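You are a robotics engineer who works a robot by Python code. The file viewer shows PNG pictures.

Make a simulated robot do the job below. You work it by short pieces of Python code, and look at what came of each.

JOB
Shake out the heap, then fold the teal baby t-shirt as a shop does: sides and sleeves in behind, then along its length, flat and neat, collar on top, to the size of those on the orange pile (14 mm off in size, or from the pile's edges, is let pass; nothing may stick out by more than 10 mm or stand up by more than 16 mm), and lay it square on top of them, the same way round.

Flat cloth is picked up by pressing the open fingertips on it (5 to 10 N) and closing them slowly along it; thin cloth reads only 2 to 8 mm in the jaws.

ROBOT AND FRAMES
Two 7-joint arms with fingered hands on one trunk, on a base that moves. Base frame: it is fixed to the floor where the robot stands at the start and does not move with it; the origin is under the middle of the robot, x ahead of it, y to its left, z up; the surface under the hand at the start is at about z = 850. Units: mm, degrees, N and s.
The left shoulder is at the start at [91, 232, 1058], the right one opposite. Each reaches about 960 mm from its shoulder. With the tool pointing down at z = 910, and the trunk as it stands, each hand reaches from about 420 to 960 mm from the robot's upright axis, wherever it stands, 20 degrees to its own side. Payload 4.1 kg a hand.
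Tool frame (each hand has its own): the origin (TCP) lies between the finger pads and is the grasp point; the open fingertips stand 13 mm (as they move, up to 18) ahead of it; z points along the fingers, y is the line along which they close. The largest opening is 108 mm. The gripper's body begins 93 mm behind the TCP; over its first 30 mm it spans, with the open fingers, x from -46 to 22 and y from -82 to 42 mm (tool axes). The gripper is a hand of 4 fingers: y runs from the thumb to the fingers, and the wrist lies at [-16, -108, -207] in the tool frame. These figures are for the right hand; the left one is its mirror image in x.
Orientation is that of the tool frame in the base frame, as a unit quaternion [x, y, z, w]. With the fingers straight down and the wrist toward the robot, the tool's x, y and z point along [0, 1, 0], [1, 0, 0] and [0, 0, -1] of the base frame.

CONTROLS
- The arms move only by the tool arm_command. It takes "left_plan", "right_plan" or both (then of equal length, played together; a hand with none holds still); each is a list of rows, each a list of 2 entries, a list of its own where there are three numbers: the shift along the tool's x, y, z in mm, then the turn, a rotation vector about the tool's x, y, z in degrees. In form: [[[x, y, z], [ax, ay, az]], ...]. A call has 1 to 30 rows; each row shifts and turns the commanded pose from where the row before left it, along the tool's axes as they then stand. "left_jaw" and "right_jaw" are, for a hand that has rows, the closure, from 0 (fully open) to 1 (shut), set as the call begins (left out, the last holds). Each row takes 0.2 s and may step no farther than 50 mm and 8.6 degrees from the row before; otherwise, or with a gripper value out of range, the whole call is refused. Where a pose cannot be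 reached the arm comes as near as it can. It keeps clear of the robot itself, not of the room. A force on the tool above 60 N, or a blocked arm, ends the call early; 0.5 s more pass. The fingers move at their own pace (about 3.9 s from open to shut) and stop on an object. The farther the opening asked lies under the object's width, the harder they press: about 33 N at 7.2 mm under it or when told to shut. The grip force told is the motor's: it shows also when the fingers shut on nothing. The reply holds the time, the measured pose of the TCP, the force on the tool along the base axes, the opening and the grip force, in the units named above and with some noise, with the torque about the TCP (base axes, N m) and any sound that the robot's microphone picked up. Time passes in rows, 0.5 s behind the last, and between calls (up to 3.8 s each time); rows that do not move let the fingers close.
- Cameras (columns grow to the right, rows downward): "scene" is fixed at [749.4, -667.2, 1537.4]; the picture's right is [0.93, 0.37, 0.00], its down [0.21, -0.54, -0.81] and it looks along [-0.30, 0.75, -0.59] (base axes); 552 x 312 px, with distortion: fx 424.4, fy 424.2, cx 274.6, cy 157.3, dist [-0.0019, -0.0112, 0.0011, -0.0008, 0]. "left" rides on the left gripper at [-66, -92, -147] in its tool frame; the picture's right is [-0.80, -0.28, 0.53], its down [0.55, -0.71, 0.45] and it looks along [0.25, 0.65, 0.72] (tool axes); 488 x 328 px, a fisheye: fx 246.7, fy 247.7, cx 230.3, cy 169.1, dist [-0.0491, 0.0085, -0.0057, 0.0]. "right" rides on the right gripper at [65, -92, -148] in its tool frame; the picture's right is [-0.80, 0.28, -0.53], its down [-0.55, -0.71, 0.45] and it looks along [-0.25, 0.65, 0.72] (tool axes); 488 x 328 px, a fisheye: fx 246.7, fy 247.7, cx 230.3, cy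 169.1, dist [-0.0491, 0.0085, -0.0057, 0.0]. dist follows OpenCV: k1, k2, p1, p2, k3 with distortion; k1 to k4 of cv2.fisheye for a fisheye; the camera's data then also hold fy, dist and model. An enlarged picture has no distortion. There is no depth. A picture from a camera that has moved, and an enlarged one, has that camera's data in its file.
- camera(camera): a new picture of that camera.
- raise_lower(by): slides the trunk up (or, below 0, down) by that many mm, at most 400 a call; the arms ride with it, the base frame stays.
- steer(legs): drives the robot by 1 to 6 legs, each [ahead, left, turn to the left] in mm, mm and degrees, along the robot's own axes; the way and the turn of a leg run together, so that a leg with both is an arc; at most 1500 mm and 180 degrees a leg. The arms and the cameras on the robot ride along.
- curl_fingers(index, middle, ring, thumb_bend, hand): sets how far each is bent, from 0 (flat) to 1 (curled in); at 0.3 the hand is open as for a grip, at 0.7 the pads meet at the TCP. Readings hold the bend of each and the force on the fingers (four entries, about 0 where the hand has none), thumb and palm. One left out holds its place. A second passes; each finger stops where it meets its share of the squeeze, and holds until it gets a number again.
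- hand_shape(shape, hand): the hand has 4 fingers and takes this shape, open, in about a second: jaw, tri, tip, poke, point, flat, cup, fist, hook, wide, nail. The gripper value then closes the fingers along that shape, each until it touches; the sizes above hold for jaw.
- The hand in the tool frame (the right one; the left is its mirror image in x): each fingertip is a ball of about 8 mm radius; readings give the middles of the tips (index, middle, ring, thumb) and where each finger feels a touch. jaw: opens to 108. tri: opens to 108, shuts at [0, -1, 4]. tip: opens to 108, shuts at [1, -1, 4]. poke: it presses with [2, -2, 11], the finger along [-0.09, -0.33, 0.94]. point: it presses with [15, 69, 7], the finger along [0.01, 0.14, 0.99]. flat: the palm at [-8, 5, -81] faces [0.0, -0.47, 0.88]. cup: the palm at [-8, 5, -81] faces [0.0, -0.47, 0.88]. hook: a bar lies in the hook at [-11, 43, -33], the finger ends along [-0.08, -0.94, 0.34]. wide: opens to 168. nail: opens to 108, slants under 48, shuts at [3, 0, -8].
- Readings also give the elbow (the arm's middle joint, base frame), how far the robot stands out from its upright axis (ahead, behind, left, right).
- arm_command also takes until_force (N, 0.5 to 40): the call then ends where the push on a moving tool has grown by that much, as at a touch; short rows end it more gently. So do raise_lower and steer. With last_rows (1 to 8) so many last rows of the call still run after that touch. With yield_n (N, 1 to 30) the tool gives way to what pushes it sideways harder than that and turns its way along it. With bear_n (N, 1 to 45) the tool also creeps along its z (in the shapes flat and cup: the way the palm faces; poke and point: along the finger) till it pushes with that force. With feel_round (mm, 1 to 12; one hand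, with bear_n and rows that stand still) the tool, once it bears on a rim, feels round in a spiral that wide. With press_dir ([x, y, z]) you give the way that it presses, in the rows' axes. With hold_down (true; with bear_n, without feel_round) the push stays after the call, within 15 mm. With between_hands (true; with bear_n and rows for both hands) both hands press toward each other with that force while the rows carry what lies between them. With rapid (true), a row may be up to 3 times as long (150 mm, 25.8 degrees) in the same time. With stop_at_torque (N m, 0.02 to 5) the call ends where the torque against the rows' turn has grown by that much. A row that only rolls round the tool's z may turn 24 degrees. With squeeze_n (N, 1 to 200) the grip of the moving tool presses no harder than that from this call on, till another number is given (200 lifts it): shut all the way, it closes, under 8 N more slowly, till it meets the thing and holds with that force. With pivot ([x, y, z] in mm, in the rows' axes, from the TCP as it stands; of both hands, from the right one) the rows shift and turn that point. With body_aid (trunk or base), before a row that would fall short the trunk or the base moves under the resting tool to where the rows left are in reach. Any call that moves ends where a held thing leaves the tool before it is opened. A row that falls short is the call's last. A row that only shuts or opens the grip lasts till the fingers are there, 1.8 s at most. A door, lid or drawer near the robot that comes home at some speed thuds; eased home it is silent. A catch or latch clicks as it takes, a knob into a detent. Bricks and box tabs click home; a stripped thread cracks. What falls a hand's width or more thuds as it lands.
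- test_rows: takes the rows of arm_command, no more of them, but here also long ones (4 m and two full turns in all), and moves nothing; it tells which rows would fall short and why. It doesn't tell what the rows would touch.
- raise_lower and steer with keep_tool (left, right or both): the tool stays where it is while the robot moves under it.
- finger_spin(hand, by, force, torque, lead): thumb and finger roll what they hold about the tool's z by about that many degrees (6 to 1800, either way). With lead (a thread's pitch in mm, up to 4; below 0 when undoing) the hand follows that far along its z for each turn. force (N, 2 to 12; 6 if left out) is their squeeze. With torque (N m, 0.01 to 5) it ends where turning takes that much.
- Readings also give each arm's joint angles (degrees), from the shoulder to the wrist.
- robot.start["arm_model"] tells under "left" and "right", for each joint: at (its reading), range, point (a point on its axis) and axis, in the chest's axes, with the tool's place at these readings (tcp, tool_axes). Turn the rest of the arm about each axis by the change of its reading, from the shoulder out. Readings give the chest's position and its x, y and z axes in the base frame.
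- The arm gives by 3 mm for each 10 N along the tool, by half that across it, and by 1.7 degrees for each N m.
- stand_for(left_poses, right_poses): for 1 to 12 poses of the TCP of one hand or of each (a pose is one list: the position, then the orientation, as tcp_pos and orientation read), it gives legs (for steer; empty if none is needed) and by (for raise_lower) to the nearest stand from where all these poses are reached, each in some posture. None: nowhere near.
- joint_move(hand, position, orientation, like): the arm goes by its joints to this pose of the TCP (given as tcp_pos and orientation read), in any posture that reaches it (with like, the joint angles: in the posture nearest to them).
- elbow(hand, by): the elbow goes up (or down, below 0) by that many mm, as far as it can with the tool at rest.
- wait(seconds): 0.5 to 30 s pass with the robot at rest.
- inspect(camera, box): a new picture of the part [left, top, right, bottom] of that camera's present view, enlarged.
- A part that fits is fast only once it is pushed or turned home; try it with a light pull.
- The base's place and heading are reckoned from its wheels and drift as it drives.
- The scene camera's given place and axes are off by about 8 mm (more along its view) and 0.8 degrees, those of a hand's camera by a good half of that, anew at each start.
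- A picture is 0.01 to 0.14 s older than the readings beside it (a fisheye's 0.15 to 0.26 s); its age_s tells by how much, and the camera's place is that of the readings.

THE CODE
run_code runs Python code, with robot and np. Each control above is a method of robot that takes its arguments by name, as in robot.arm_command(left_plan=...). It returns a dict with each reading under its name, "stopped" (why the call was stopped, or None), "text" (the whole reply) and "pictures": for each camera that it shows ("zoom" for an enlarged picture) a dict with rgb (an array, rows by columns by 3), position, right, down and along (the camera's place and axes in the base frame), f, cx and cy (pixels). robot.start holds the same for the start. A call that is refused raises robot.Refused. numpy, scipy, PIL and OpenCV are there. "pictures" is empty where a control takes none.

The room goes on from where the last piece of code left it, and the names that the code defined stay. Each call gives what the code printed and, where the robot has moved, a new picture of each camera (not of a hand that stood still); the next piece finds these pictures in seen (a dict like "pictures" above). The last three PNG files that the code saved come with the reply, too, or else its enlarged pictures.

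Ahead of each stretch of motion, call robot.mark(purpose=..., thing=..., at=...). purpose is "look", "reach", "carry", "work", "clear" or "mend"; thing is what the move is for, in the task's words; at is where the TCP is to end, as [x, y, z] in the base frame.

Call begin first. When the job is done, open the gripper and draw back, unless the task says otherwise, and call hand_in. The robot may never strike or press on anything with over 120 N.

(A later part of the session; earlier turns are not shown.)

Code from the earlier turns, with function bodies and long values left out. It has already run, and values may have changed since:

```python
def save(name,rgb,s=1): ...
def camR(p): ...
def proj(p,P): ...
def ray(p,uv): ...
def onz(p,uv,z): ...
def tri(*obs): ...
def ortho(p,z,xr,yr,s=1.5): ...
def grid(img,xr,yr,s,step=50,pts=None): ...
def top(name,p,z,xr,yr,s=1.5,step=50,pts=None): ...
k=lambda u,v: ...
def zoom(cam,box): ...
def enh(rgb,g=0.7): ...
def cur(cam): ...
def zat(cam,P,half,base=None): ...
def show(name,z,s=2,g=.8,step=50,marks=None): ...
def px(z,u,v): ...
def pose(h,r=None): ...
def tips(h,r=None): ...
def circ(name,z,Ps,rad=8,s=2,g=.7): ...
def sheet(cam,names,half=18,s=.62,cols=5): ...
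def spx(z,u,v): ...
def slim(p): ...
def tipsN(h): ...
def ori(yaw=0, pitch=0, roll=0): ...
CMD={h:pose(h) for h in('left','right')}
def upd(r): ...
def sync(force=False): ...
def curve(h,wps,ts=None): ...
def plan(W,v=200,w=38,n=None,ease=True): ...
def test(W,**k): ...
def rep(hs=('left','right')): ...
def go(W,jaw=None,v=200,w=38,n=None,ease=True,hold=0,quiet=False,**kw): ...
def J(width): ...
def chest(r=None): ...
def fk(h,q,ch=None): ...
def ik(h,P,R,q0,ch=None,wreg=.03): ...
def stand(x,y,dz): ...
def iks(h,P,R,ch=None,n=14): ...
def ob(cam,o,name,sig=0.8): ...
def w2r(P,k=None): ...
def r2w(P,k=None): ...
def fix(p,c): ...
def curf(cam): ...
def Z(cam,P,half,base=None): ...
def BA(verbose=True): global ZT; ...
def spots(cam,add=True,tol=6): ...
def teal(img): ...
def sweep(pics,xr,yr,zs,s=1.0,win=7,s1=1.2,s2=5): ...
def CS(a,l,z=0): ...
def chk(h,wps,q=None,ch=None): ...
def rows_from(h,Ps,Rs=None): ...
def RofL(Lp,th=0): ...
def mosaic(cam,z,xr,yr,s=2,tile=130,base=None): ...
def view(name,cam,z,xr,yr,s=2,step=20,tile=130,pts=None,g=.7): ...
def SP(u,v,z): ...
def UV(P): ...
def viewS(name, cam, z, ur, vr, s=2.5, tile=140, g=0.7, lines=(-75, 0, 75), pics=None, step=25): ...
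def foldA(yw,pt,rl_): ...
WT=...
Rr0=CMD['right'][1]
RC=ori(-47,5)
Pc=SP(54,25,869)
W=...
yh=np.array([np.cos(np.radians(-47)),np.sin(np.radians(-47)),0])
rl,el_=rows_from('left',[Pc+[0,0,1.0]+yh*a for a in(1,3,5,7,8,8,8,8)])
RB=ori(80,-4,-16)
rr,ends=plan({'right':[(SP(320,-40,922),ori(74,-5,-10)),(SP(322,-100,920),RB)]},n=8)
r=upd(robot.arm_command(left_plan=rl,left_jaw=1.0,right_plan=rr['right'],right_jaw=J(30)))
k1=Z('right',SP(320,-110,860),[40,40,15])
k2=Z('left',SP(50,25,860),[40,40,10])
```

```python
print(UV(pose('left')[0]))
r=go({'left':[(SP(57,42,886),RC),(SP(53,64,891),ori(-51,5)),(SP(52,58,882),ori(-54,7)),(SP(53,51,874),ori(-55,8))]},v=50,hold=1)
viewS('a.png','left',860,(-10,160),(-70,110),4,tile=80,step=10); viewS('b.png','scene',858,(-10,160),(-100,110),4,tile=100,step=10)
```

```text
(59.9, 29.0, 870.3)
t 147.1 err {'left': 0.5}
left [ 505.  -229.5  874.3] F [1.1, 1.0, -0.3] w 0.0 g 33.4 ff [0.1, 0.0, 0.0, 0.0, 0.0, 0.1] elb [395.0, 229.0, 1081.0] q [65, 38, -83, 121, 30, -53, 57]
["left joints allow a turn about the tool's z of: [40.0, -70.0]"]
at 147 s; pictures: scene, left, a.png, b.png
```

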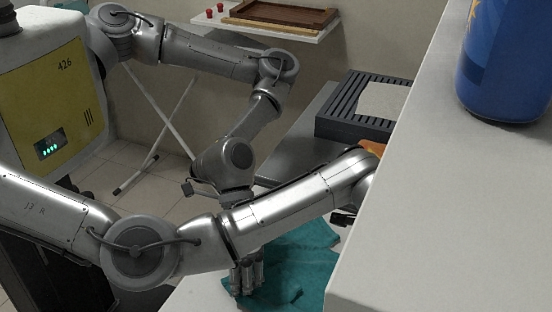

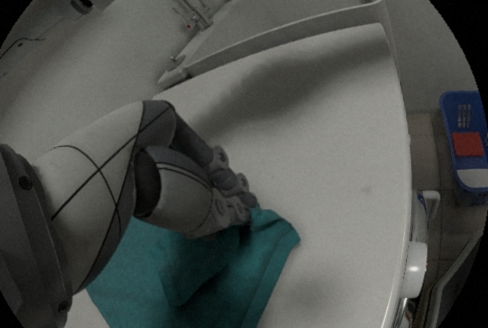

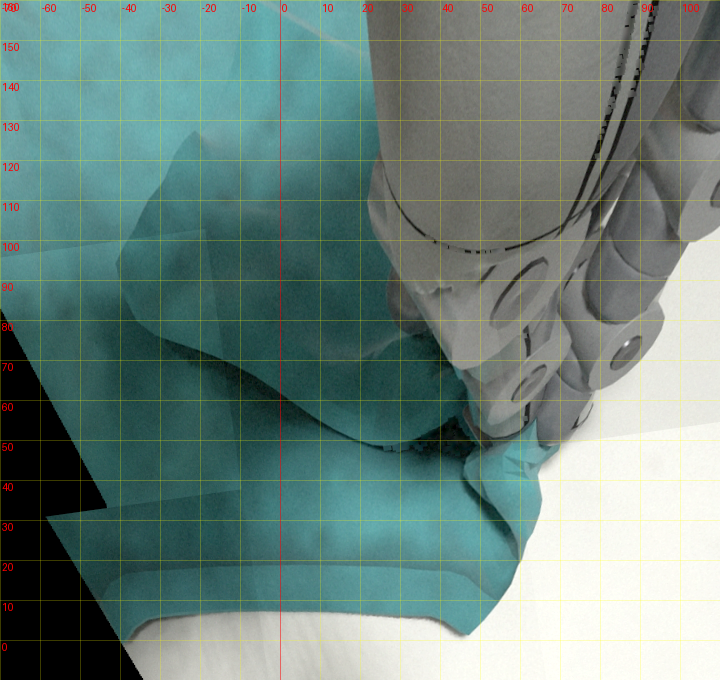

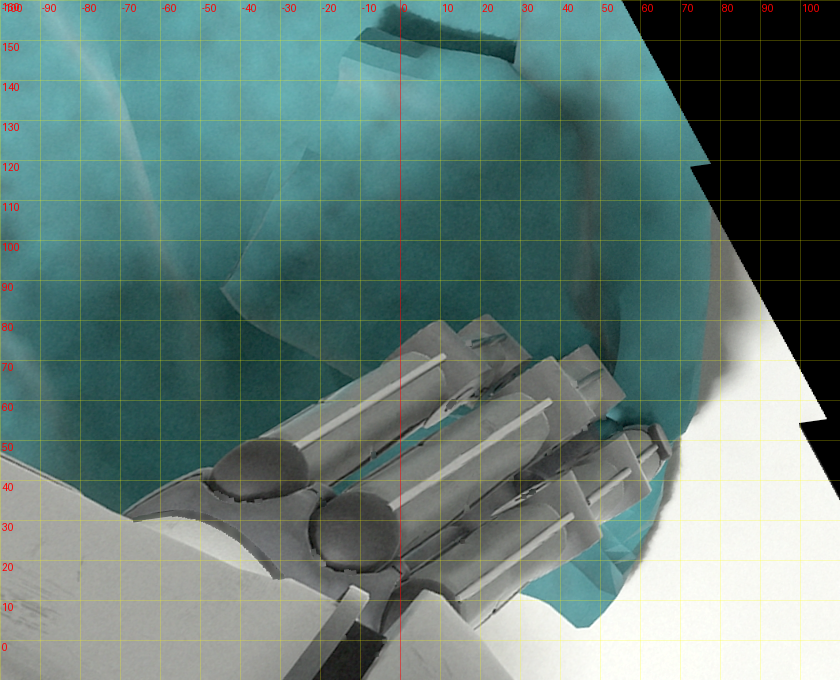

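```python
Rl0=CMD['left'][1]
robot.mark(purpose='reach',thing='teal t-shirt, left cuff and left hem corner',at=SP(108,-180,869).tolist())
r=go({'left':[(SP(50,46,877),Rl0)]},n=3,hold=1,jaw={'left':J(28)},quiet=True)
W={'left':[(SP(45,34,884),Rl0),(SP(45,10,925),ori(-62,8)),(SP(80,-90,950),ori(-88,7)),(SP(112,-180,920),ori(-110,6))]}
test(W,v=150,w=32)
r=go(W,v=150,w=32)
viewS('a.png','scene',858,(-10,200),(-220,110),3,tile=110); viewS('b.png','left',856,(30,200),(-240,-80),4.5,tile=80,step=10); viewS('c.png','right',856,(100,370),(-240,-40),3,tile=100)
```

```text
["left joints allow a turn about the tool's z of: [40.0, -70.0]"]
11 rows: every row is in reach
left fingertips at the last pose, as now bent (base frame): [[580.0, -25.0, 919.0], [597.0, -33.0, 919.0], [615.0, -39.0, 923.0], [604.0, 12.0, 915.0]]
t 151.0 err {'left': 0.3}
left [595.9  -8.5 920. ] F [-0.3, -0.4, -0.8] w 28.8 g 0.0 ff [0.0, 0.1, 0.0, 0.0, 0.0, 0.0] elb [376.0, 301.0, 1193.0] q [77, 54, -74, 88, 131, -66, -72]
["left joints allow a turn about the tool's z of: [130.0, -40.0]"]
at 151 s; pictures: scene, left, a.png, b.png, c.png
```

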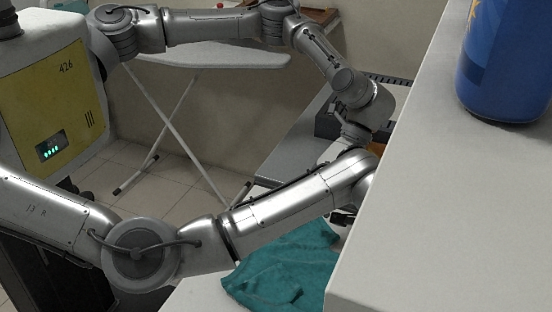

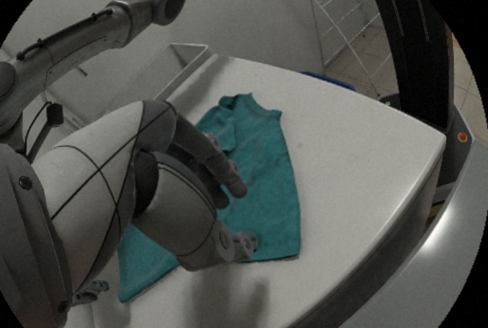

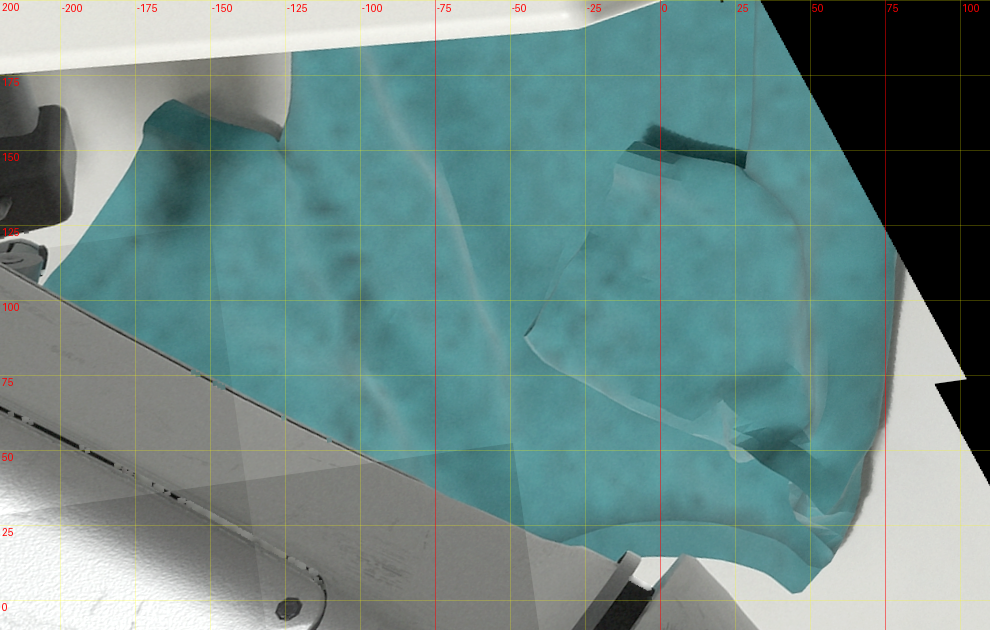

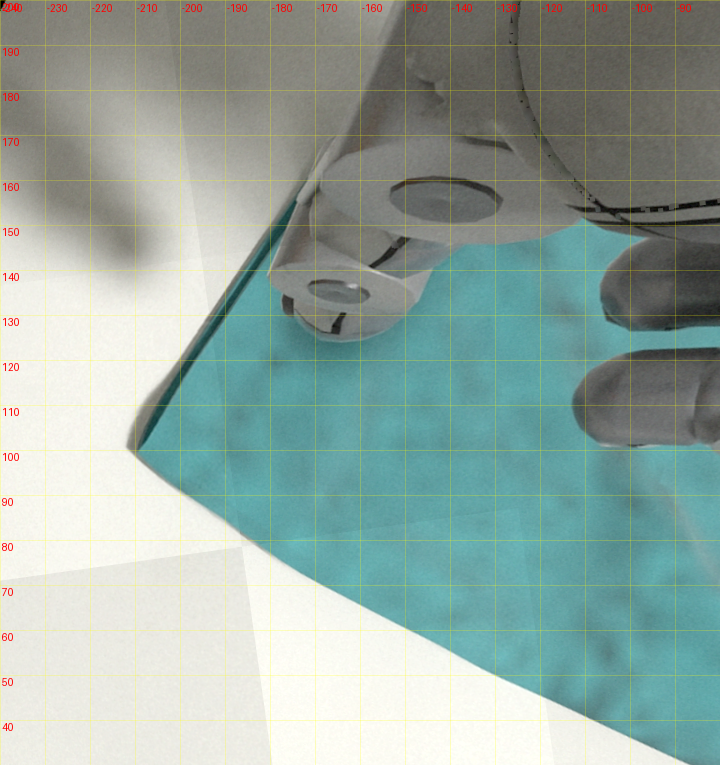

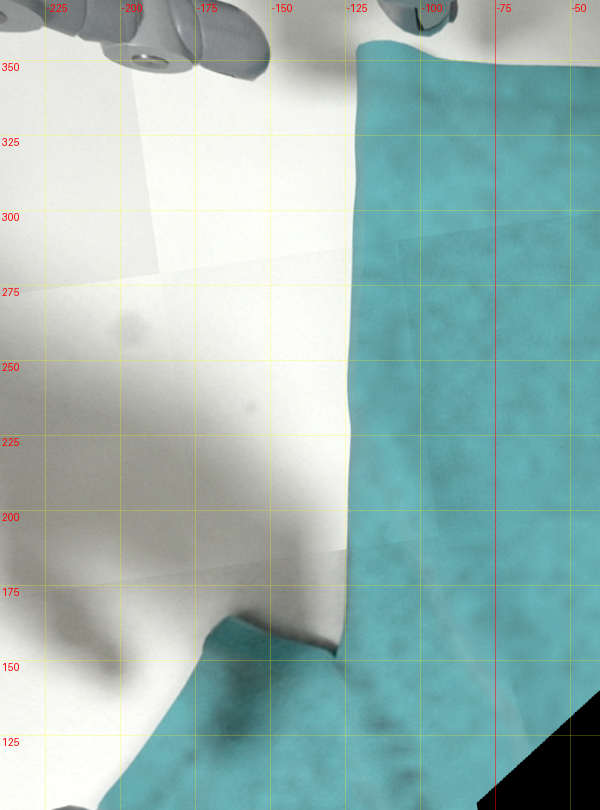

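```python
RL=ori(-116,3); RB=ori(80,-4,-10); PLc=SP(117,-189,864); PRc=SP(324,-113,866.5)
W={'left':[(PLc+[0,0,20],RL),(PLc,RL)],'right':[(PRc+[0,0,20],RB),(PRc,RB)]}
test(W)
r=go(W,v=50,hold=2)
print([UV(t) for t in tips('left')],[UV(t) for t in tips('right')])
k1=Z('right',SP(324,-113,860),[35,35,12]); show('a.png',k1,1.5,.55)
k2=Z('left',SP(117,-189,858),[35,35,10]); show('b.png',k2,1.5,.55)
k3=Z('scene',SP(45,45,862),[40,40,10]); show('c.png',k3,1.6,.6)
```

```text
2 rows: every row is in reach
left fingertips at the last pose, as now bent (base frame): [[585.0, -16.0, 861.0], [601.0, -25.0, 861.0], [617.0, -32.0, 865.0], [613.0, 20.0, 860.0]]
right fingertips at the last pose, as now bent (base frame): [[793.0, -80.0, 858.0], [810.0, -83.0, 862.0], [826.0, -85.0, 868.0], [793.0, -127.0, 864.0]]
t 153.8 err {'left': 0.9, 'right': 2.8}
left [6.019e+02 2.000e-01 8.642e+02] F [0.3, 0.3, 0.5] w 28.8 g 0.1 ff [0.0, 0.1, 0.0, 0.1, 0.9, 0.0] elb [388.0, 280.0, 1164.0] q [74, 49, -76, 83, 127, -69, -79]
right [ 799.  -103.4  866.6] F [1.5, 0.9, 3.6] w 29.1 g 0.0 ff [3.2, 0.0, 0.0, 0.1, 0.0, 0.0] elb [430.0, -293.0, 1135.0] q [82, 5, -57, 24, 91, -58, -58]
["left joints allow a turn about the tool's z of: [120.0, -50.0]", "right joints allow a turn about the tool's z of: [0.0, 0.0]"]
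[(103.0, -171.6, 861.5), (119.9, -165.7, 861.2), (136.2, -160.7, 866.3), (124.3, -211.6, 859.8)] [(319.1, -135.6, 859.9), (337.5, -136.4, 862.9), (354.4, -138.5, 869.0), (326.9, -91.1, 865.6)]
at 154 s; pictures: scene, right, left, a.png, b.png, c.png
```

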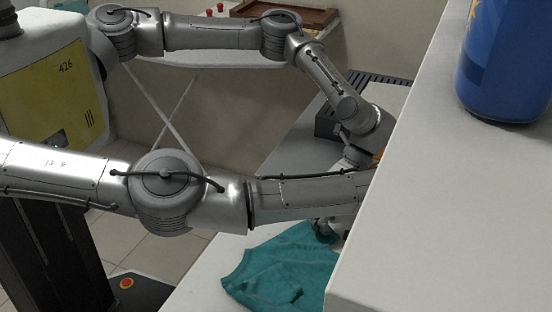

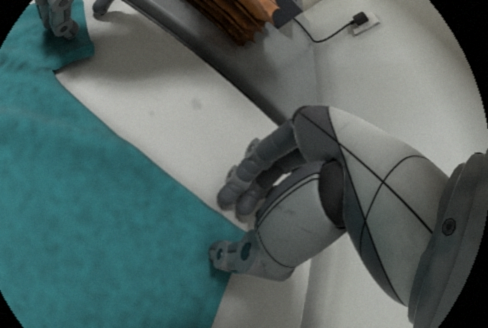

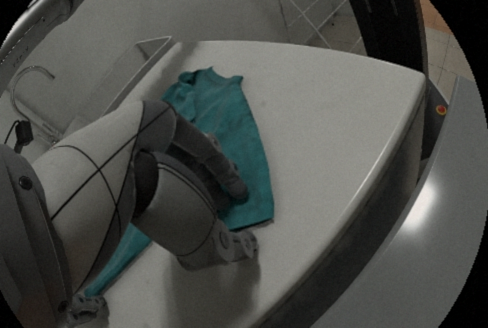

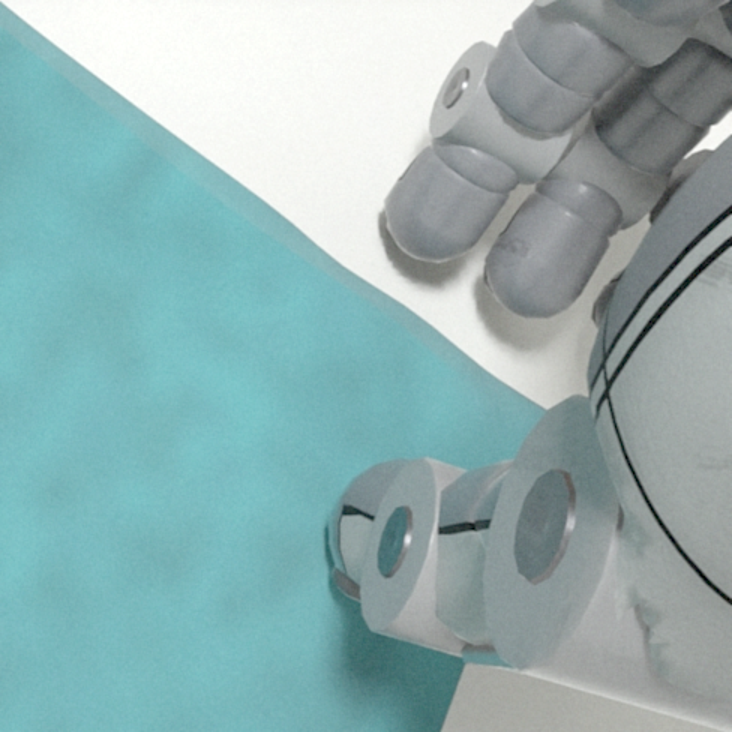

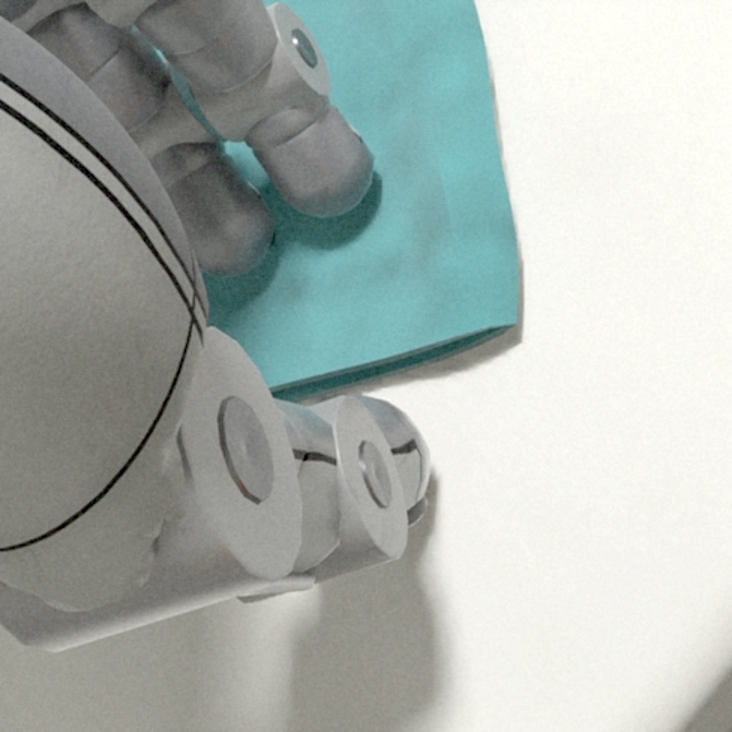

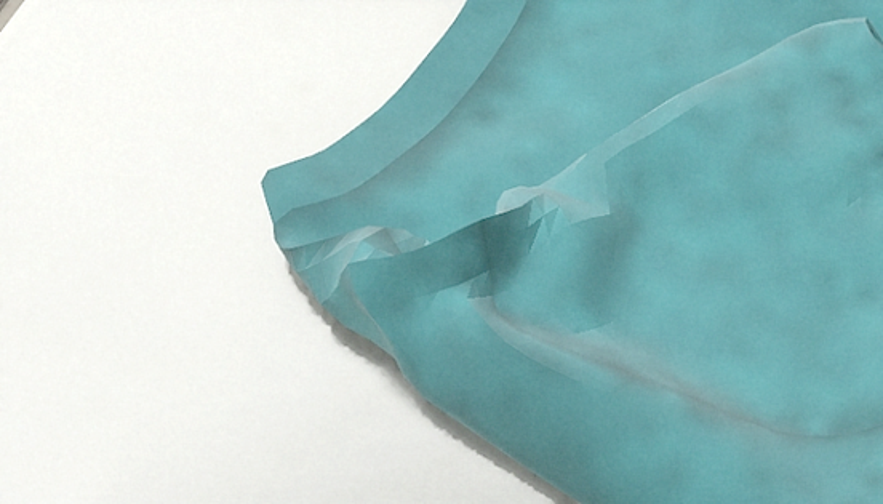

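```python
yl=RL.apply([0,1,0])*[1,1,0]; yr=-RB.apply([0,1,0])*[1,1,0]
rl,el_=rows_from('left',[PLc+[0,0,-1.0]+yl*a for a in(0,1,3,5,6,7,7,7)]); rr,er_=rows_from('right',[PRc+[0,0,-0.5]+yr*a for a in(0,1,3,5,6,7,7,7)])
r=upd(robot.arm_command(left_plan=rl,right_plan=rr,left_jaw=1.0,right_jaw=1.0)); CMD['left'],CMD['right']=el_,er_; print(r['stopped']); rep()
print([UV(t) for t in tips('left')],[UV(t) for t in tips('right')])
k1=Z('right',SP(324,-108,860),[35,35,12]); show('a.png',k1,1.5,.55)
k2=Z('left',SP(115,-184,858),[35,35,10]); show('b.png',k2,1.5,.55)
k3=Z('scene',SP(115,-184,862),[45,45,15]); show('c.png',k3,1.6,.6)
```

```text
None
left [598.6  -6.3 864.5] F [-0.1, 2.4, -0.4] w 0.0 g 33.4 ff [0.1, 0.1, 0.1, 0.0, 0.0, 0.1] elb [388.0, 280.0, 1163.0] q [74, 49, -76, 84, 127, -68, -78]
right [ 795.6 -109.9  866. ] F [-0.3, -0.6, 2.3] w 0.0 g 17.3 ff [0.0, 0.0, 0.1, 0.0, 0.0, 0.1] elb [434.0, -324.0, 1124.0] q [80, 9, -58, 33, 88, -58, -52]
[(104.5, -183.5, 860.8), (121.2, -179.6, 859.1), (140.2, -174.7, 863.5), (116.3, -190.8, 859.6)] [(313.5, -113.2, 858.5), (334.4, -98.9, 869.1), (351.3, -107.7, 870.1), (321.7, -110.5, 864.0)]
at 157 s; pictures: scene, right, left, a.png, b.png, c.png
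```

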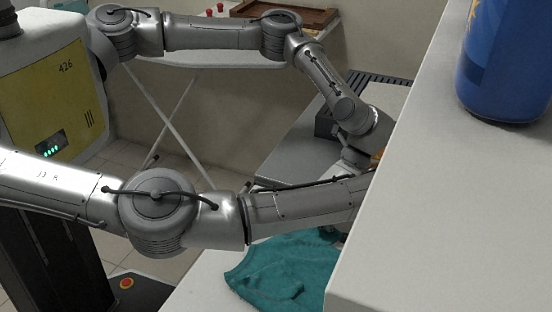

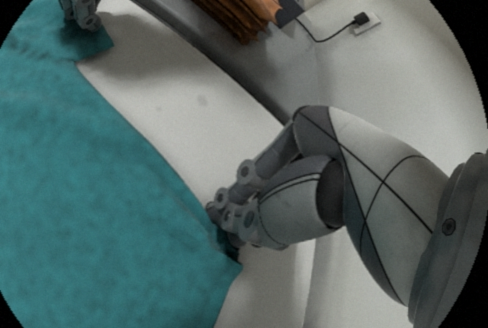

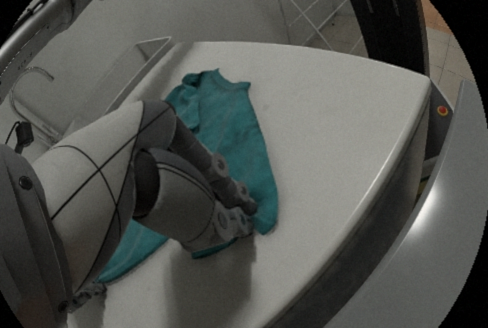

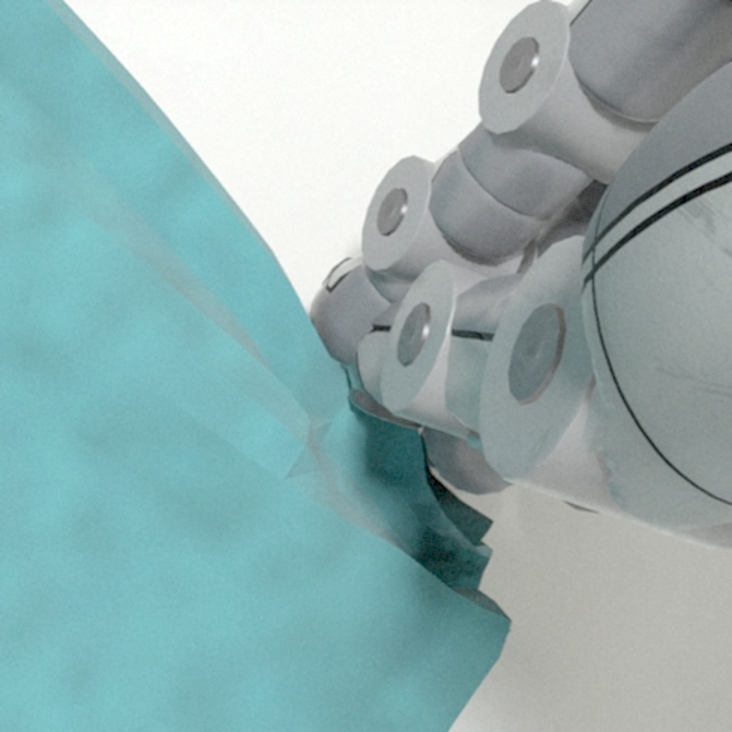

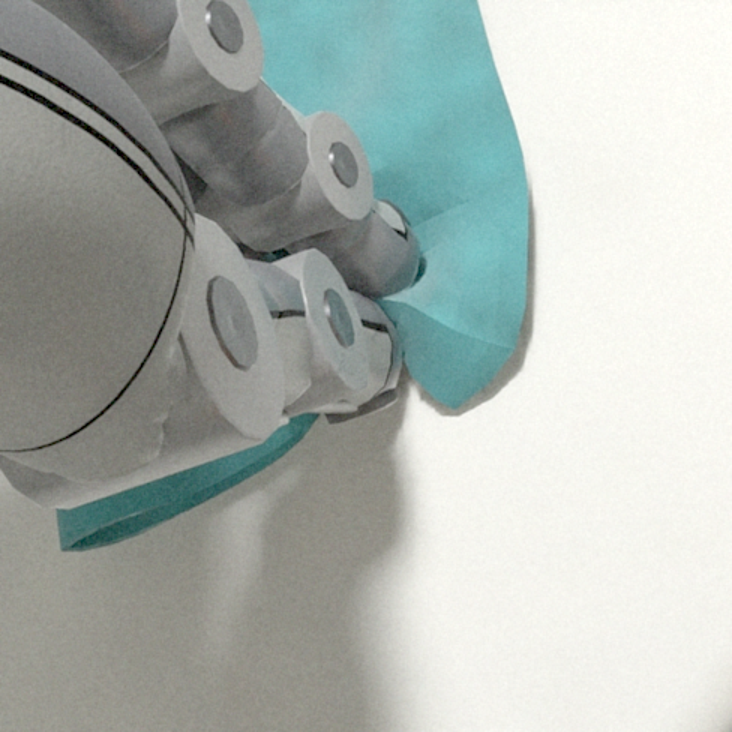

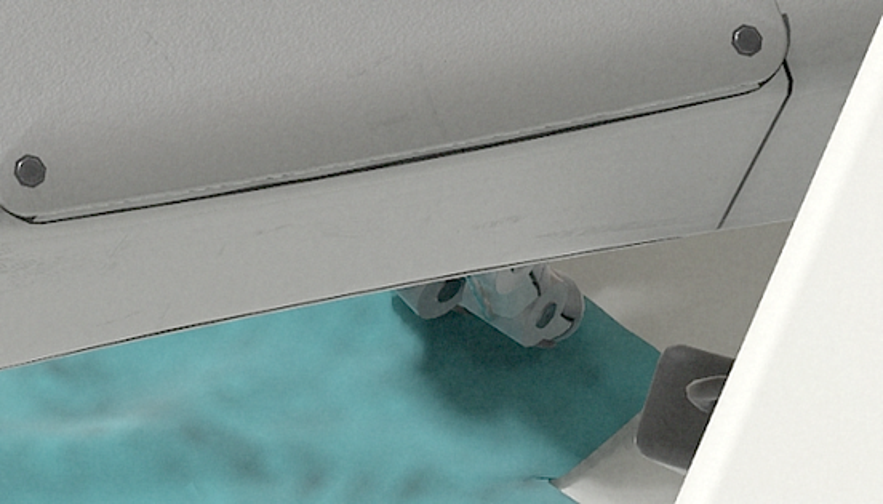

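```python
robot.mark(purpose='mend',thing='teal t-shirt, left hem corner',at=SP(322,-100,866).tolist())
RB=ori(80,2,-8)
r=go({'right':[(SP(324,-106,876),ori(80,-2,-10)),(SP(322,-100,892),RB)]},n=5,hold=2,jaw={'right':J(38)})
k1=Z('right',SP(324,-105,860),[40,40,12]); show('a.png',k1,1.8,.55)
viewS('b.png','right',858,(230,380),(-160,10),5,tile=90,step=10)
k2=Z('left',SP(324,-105,860),[40,40,12]); show('c.png',k2,1.5,.55)
```

```text
t 159.5 err {'right': 2.8}
right [ 790.1 -117.   891.3] F [-0.2, -1.2, -0.8] w 38.4 g 0.1 ff [0.0, 0.1, 0.1, 0.0, 0.1, 0.1] elb [438.0, -369.0, 1119.0] q [77, 16, -55, 44, 90, -59, -50]
["right joints allow a turn about the tool's z of: [130.0, 0.0]"]
at 161 s; pictures: scene, right, a.png, b.png, c.png
```

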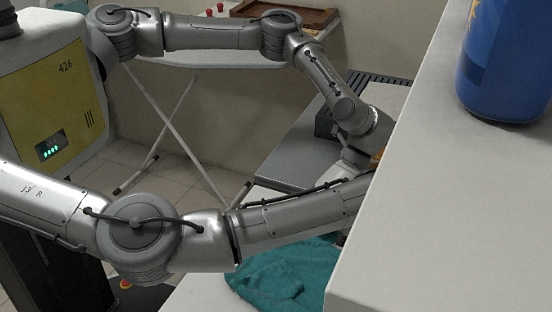

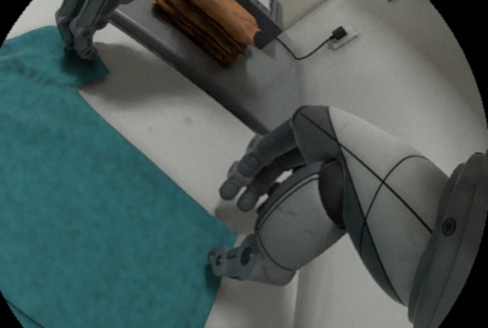

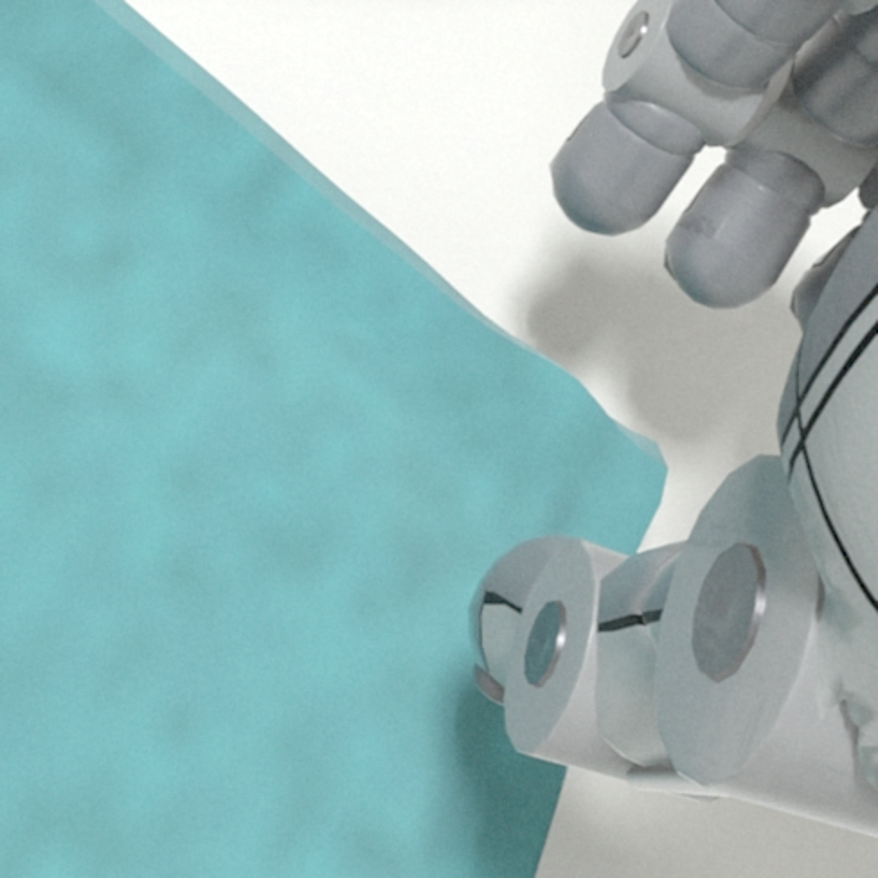

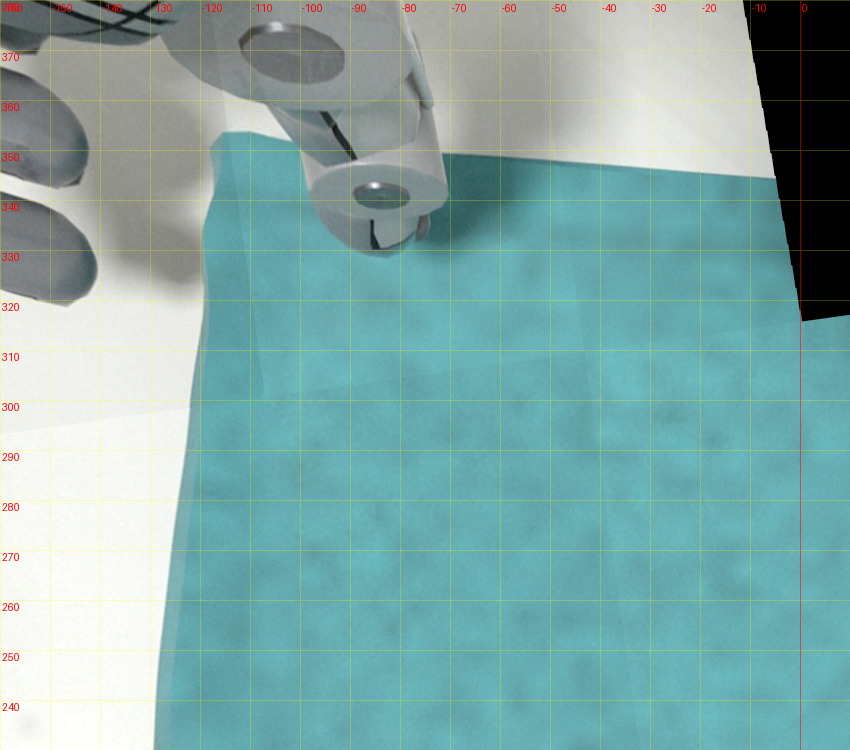

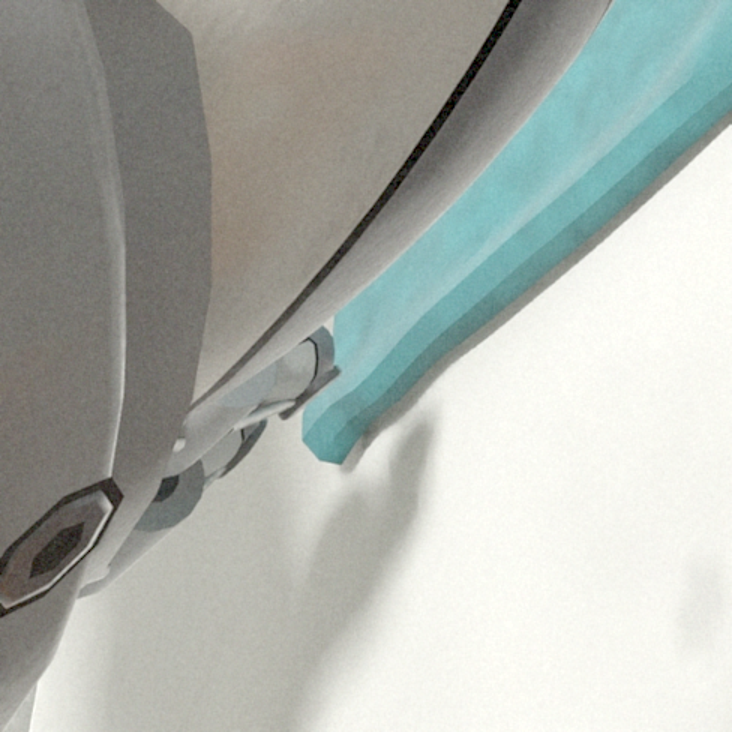

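```python
RB=ori(76,2,-6); PRc=SP(322,-106,864)
W={'right':[(PRc+[0,0,10],RB),(PRc,RB)]}; test(W)
r=go(W,n=4,hold=2,jaw={'right':J(30)})
print([UV(t) for t in tips('right')])
k1=Z('right',SP(324,-105,860),[35,35,12]); show('a.png',k1,1.5,.55)
```

```text
1 rows: every row is in reach
right fingertips at the last pose, as now bent (base frame): [[789.0, -83.0, 860.0], [808.0, -87.0, 862.0], [824.0, -91.0, 868.0], [787.0, -138.0, 860.0]]
t 162.9 err {'right': 2.2}
right [ 791.9 -110.3  864.9] F [0.4, -0.4, 3.7] w 30.3 g 0.1 ff [0.0, 0.0, 0.0, 0.0, 0.0, 0.0] elb [435.0, -347.0, 1111.0] q [77, 12, -54, 37, 90, -57, -50]
["right joints allow a turn about the tool's z of: [110.0, 0.0]"]
[(314.8, -130.6, 860.3), (332.3, -129.0, 863.2), (348.8, -126.7, 869.4), (319.2, -83.7, 860.6)]
at 163 s; pictures: scene, right, a.png
```

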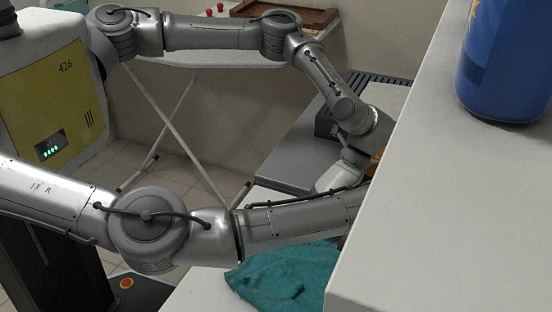

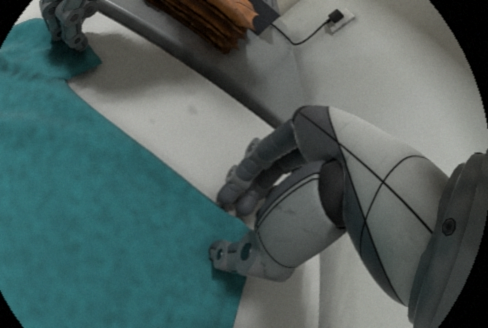

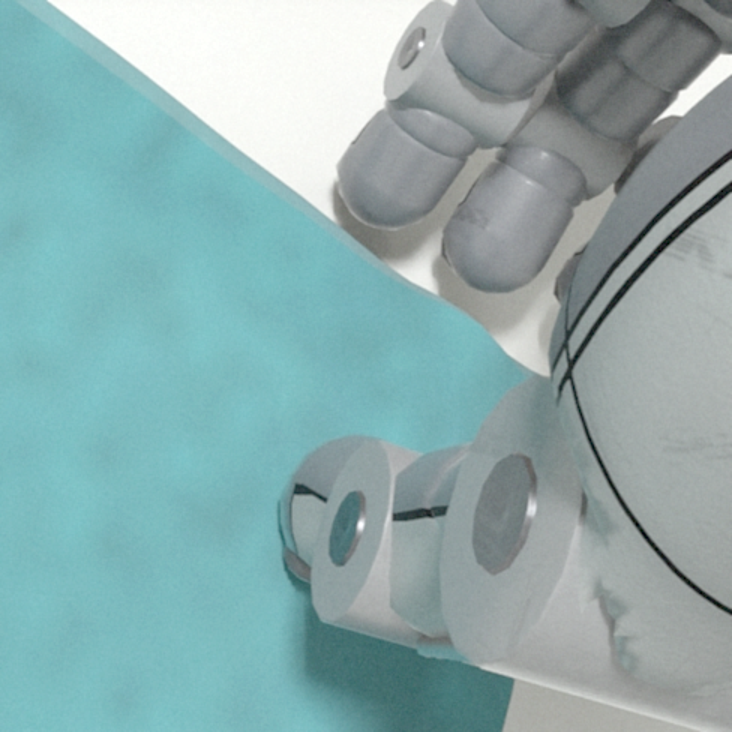

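```python
yr=-RB.apply([0,1,0])*[1,1,0]
rr,er_=rows_from('right',[PRc+[0,0,-0.8]+yr*a for a in(2,4.5,7,9.5,11,12,12,12)])
r=upd(robot.arm_command(right_plan=rr,right_jaw=1.0)); CMD['right']=er_; print(r['stopped']); rep(['right'])
print([UV(t) for t in tips('right')])
k1=Z('right',SP(322,-95,860),[35,35,12]); show('a.png',k1,1.5,.55)
k2=Z('left',SP(322,-100,865),[35,35,12]); show('c.png',k2,1.3,.55)
viewS('b.png','scene',858,(-10,200),(-220,110),3,tile=110)
```

```text
None
right [ 788.5 -122.1  864.9] F [-0.5, -1.0, 3.7] w 0.0 g 33.0 ff [0.1, 0.1, 0.1, 0.0, 0.0, 0.0] elb [435.0, -369.0, 1104.0] q [75, 15, -55, 43, 89, -57, -47]
[(308.9, -99.9, 858.9), (327.6, -83.6, 867.1), (345.2, -93.1, 867.5), (315.4, -97.4, 863.8)]
at 165 s; pictures: scene, right, a.png, c.png, b.png
```

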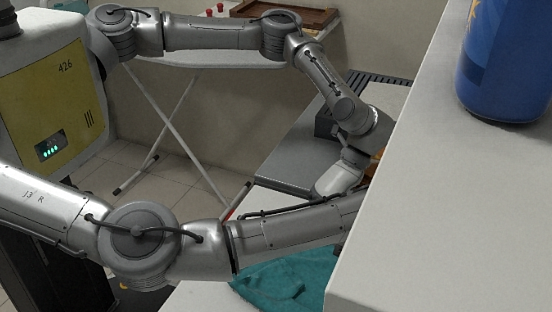

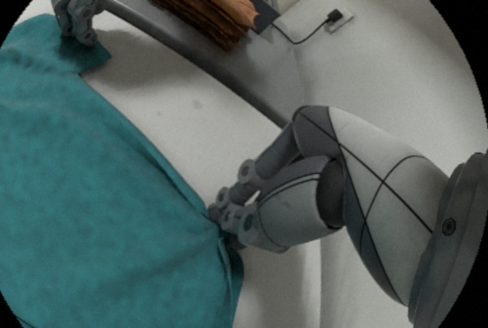

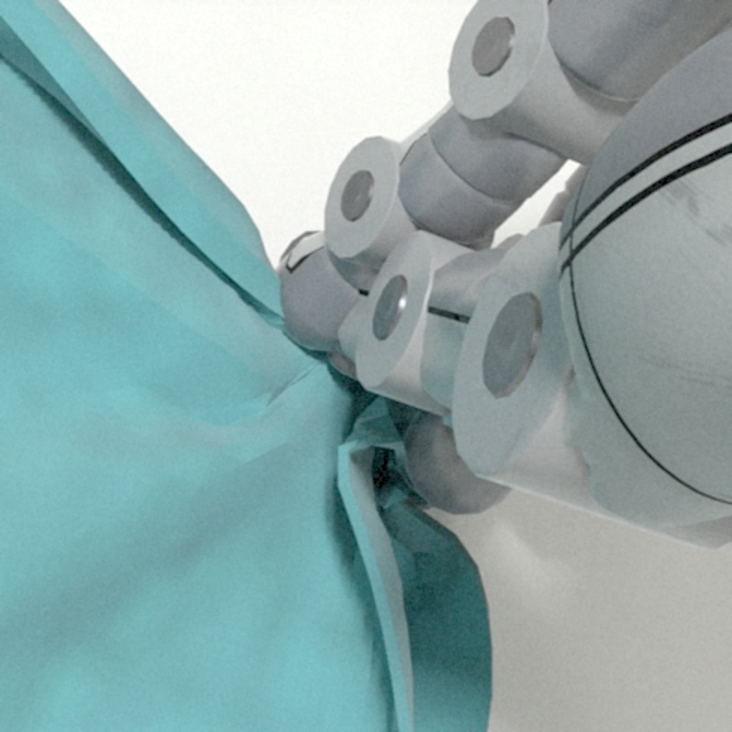

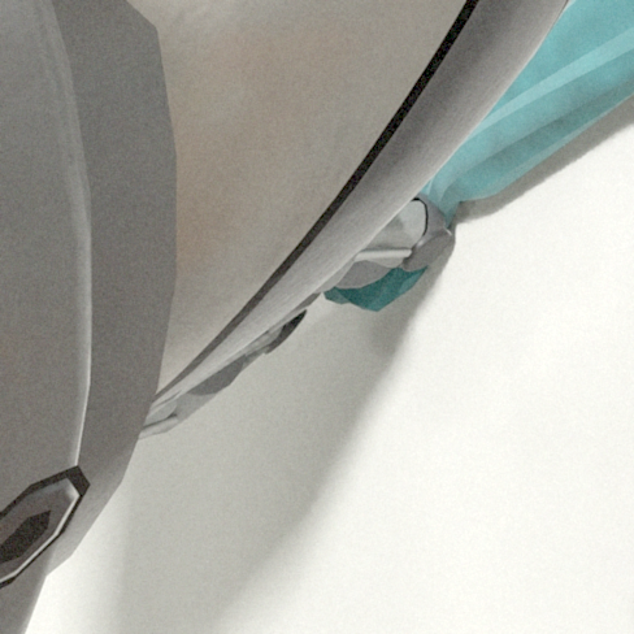

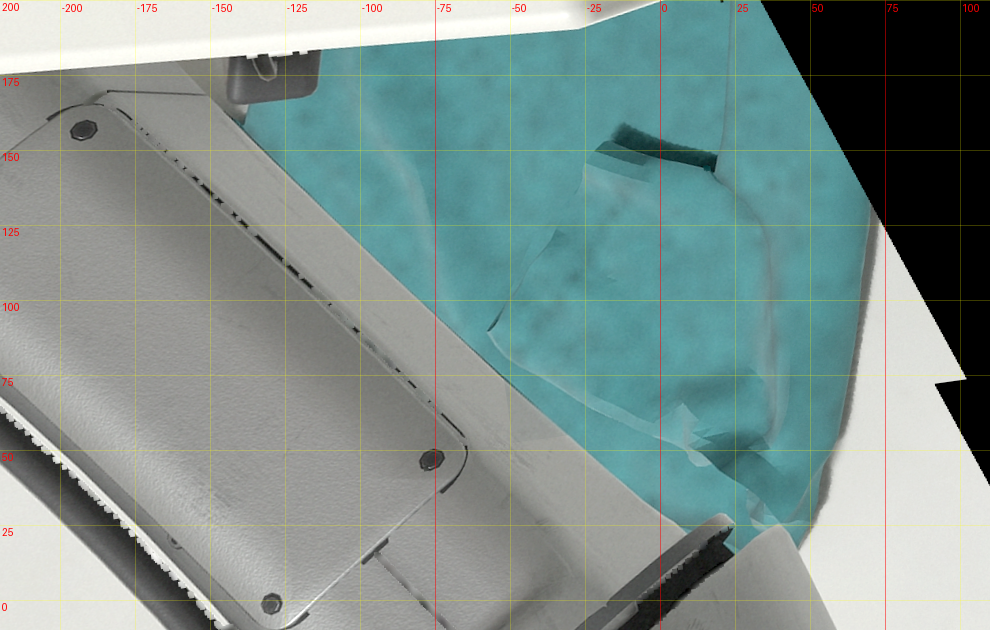

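```python
robot.mark(purpose='work',thing='teal t-shirt: fold the left side and sleeve in',at=SP(112,15,878).tolist())
print(UV(pose('left')[0]),UV(pose('right')[0]))
r=go({'left':[(SP(114,-178,885),RL),(SP(114,-165,905),ori(-113,3))],'right':[(SP(320,-98,874),RB),(SP(322,-97,886),RB)]},v=50,hold=1)
print([UV(t) for t in tips('right')])
k1=Z('right',SP(322,-95,870),[40,40,15]); show('a.png',k1,1.5,.55)
k2=Z('left',SP(114,-160,885),[45,45,20]); show('c.png',k2,1.5,.55)
viewS('b.png','left',858,(-10,200),(-180,110),3,tile=110)
```

```text
(114.0, -182.8, 864.3) (318.4, -94.6, 864.9)
t 166.9 err {'left': 0.8, 'right': 2.2}
left [595.7 -23.4 904.4] F [0.6, 0.1, -2.3] w 0.0 g 32.9 ff [0.1, 0.0, 0.1, 0.1, 0.1, 0.1] elb [387.0, 283.0, 1188.0] q [77, 51, -75, 88, 127, -66, -72]
right [ 790.3 -119.7  885.7] F [0.8, -0.3, 0.5] w 0.0 g 3.3 ff [0.1, 0.1, 0.0, 0.0, 0.0, 0.0] elb [437.0, -371.0, 1116.0] q [76, 16, -54, 44, 89, -58, -45]
["left joints allow a turn about the tool's z of: [130.0, -40.0]", "right joints allow a turn about the tool's z of: [90.0, 0.0]"]
[(310.1, -105.4, 878.9), (329.9, -93.7, 885.5), (347.5, -98.4, 888.6), (318.3, -96.8, 884.6)]
at 168 s; pictures: scene, right, left, a.png, c.png, b.png
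```

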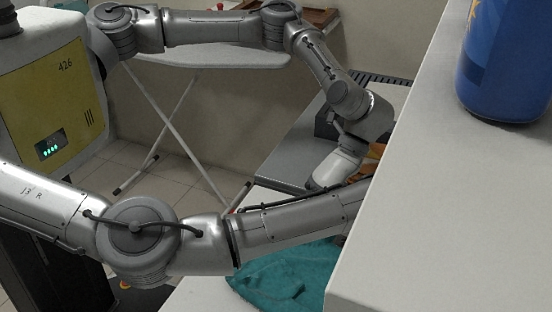

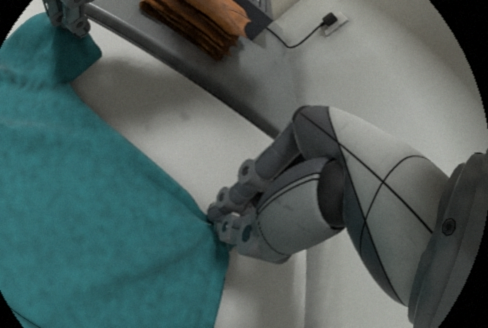

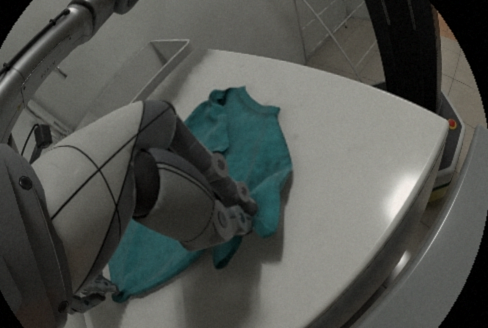

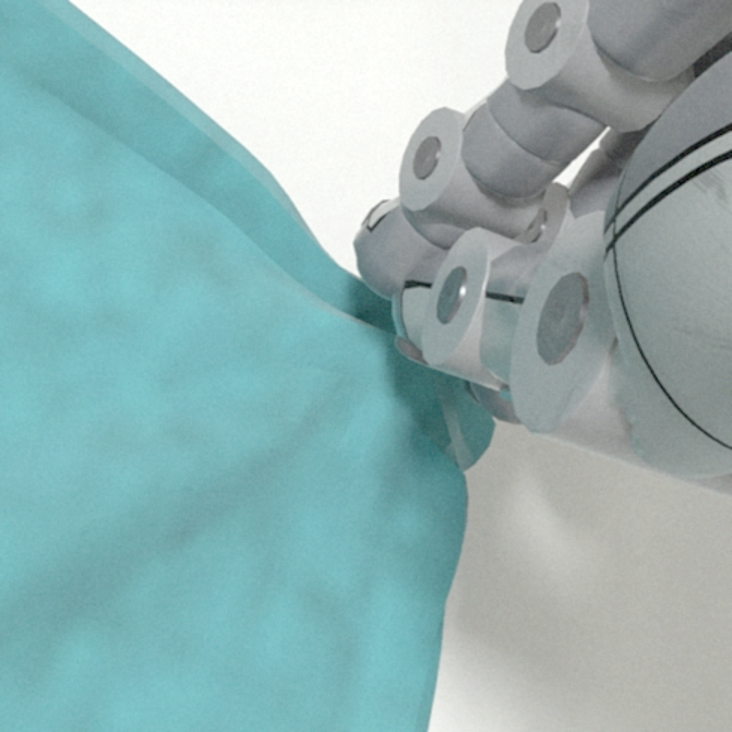

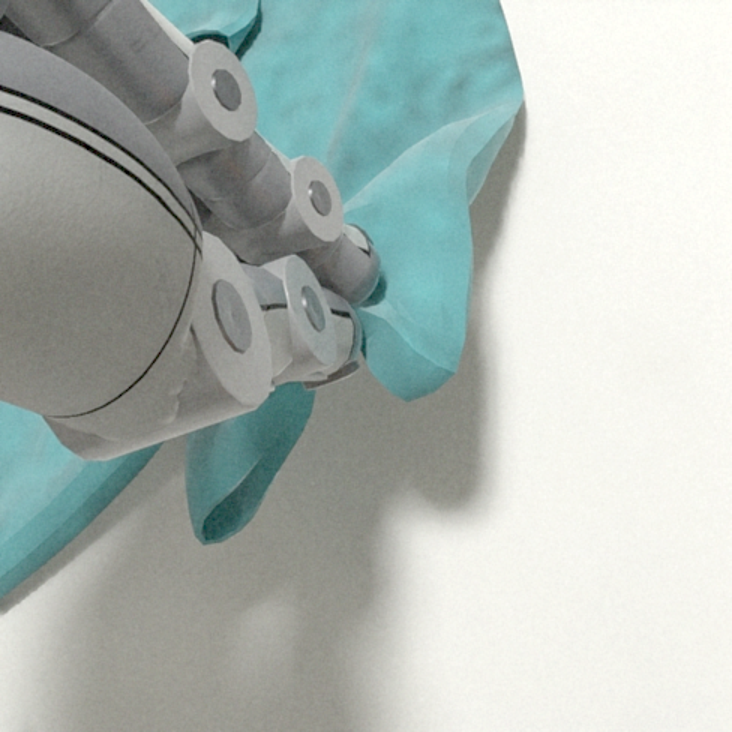

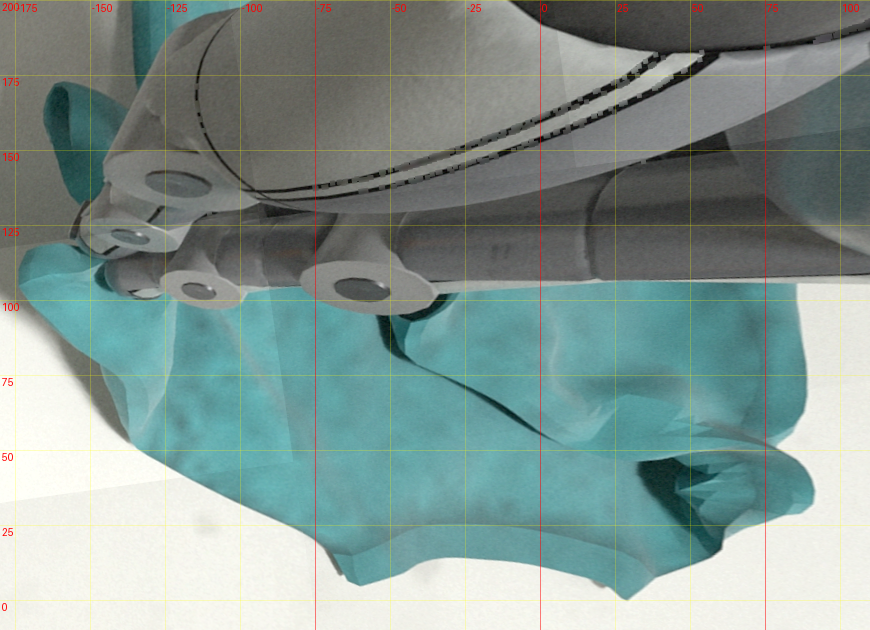

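```python
robot.mark(purpose='clear',thing='teal t-shirt, left hem corner',at=SP(300,70,950).tolist())
r=go({'right':[(SP(320,-85,915),RB),(SP(300,70,950),ori(66,4,-4))]},v=130,jaw={'right':J(16)})
viewS('a.png','right',858,(100,380),(-170,110),3,tile=110); viewS('b.png','scene',858,(-10,200),(-220,110),3,tile=110)
```

```text
t 170.6 err {'right': 2.0}
right [ 745.4 -282.5  949.6] F [-0.7, -0.4, 0.6] w 19.2 g 0.0 ff [0.0, 0.1, 0.1, 0.0, 0.1, 0.0] elb [394.0, -564.0, 1117.0] q [66, 44, -51, 81, 88, -60, -25]
["right joints allow a turn about the tool's z of: [180.0, -50.0]"]
at 171 s; pictures: scene, right, a.png, b.png
```

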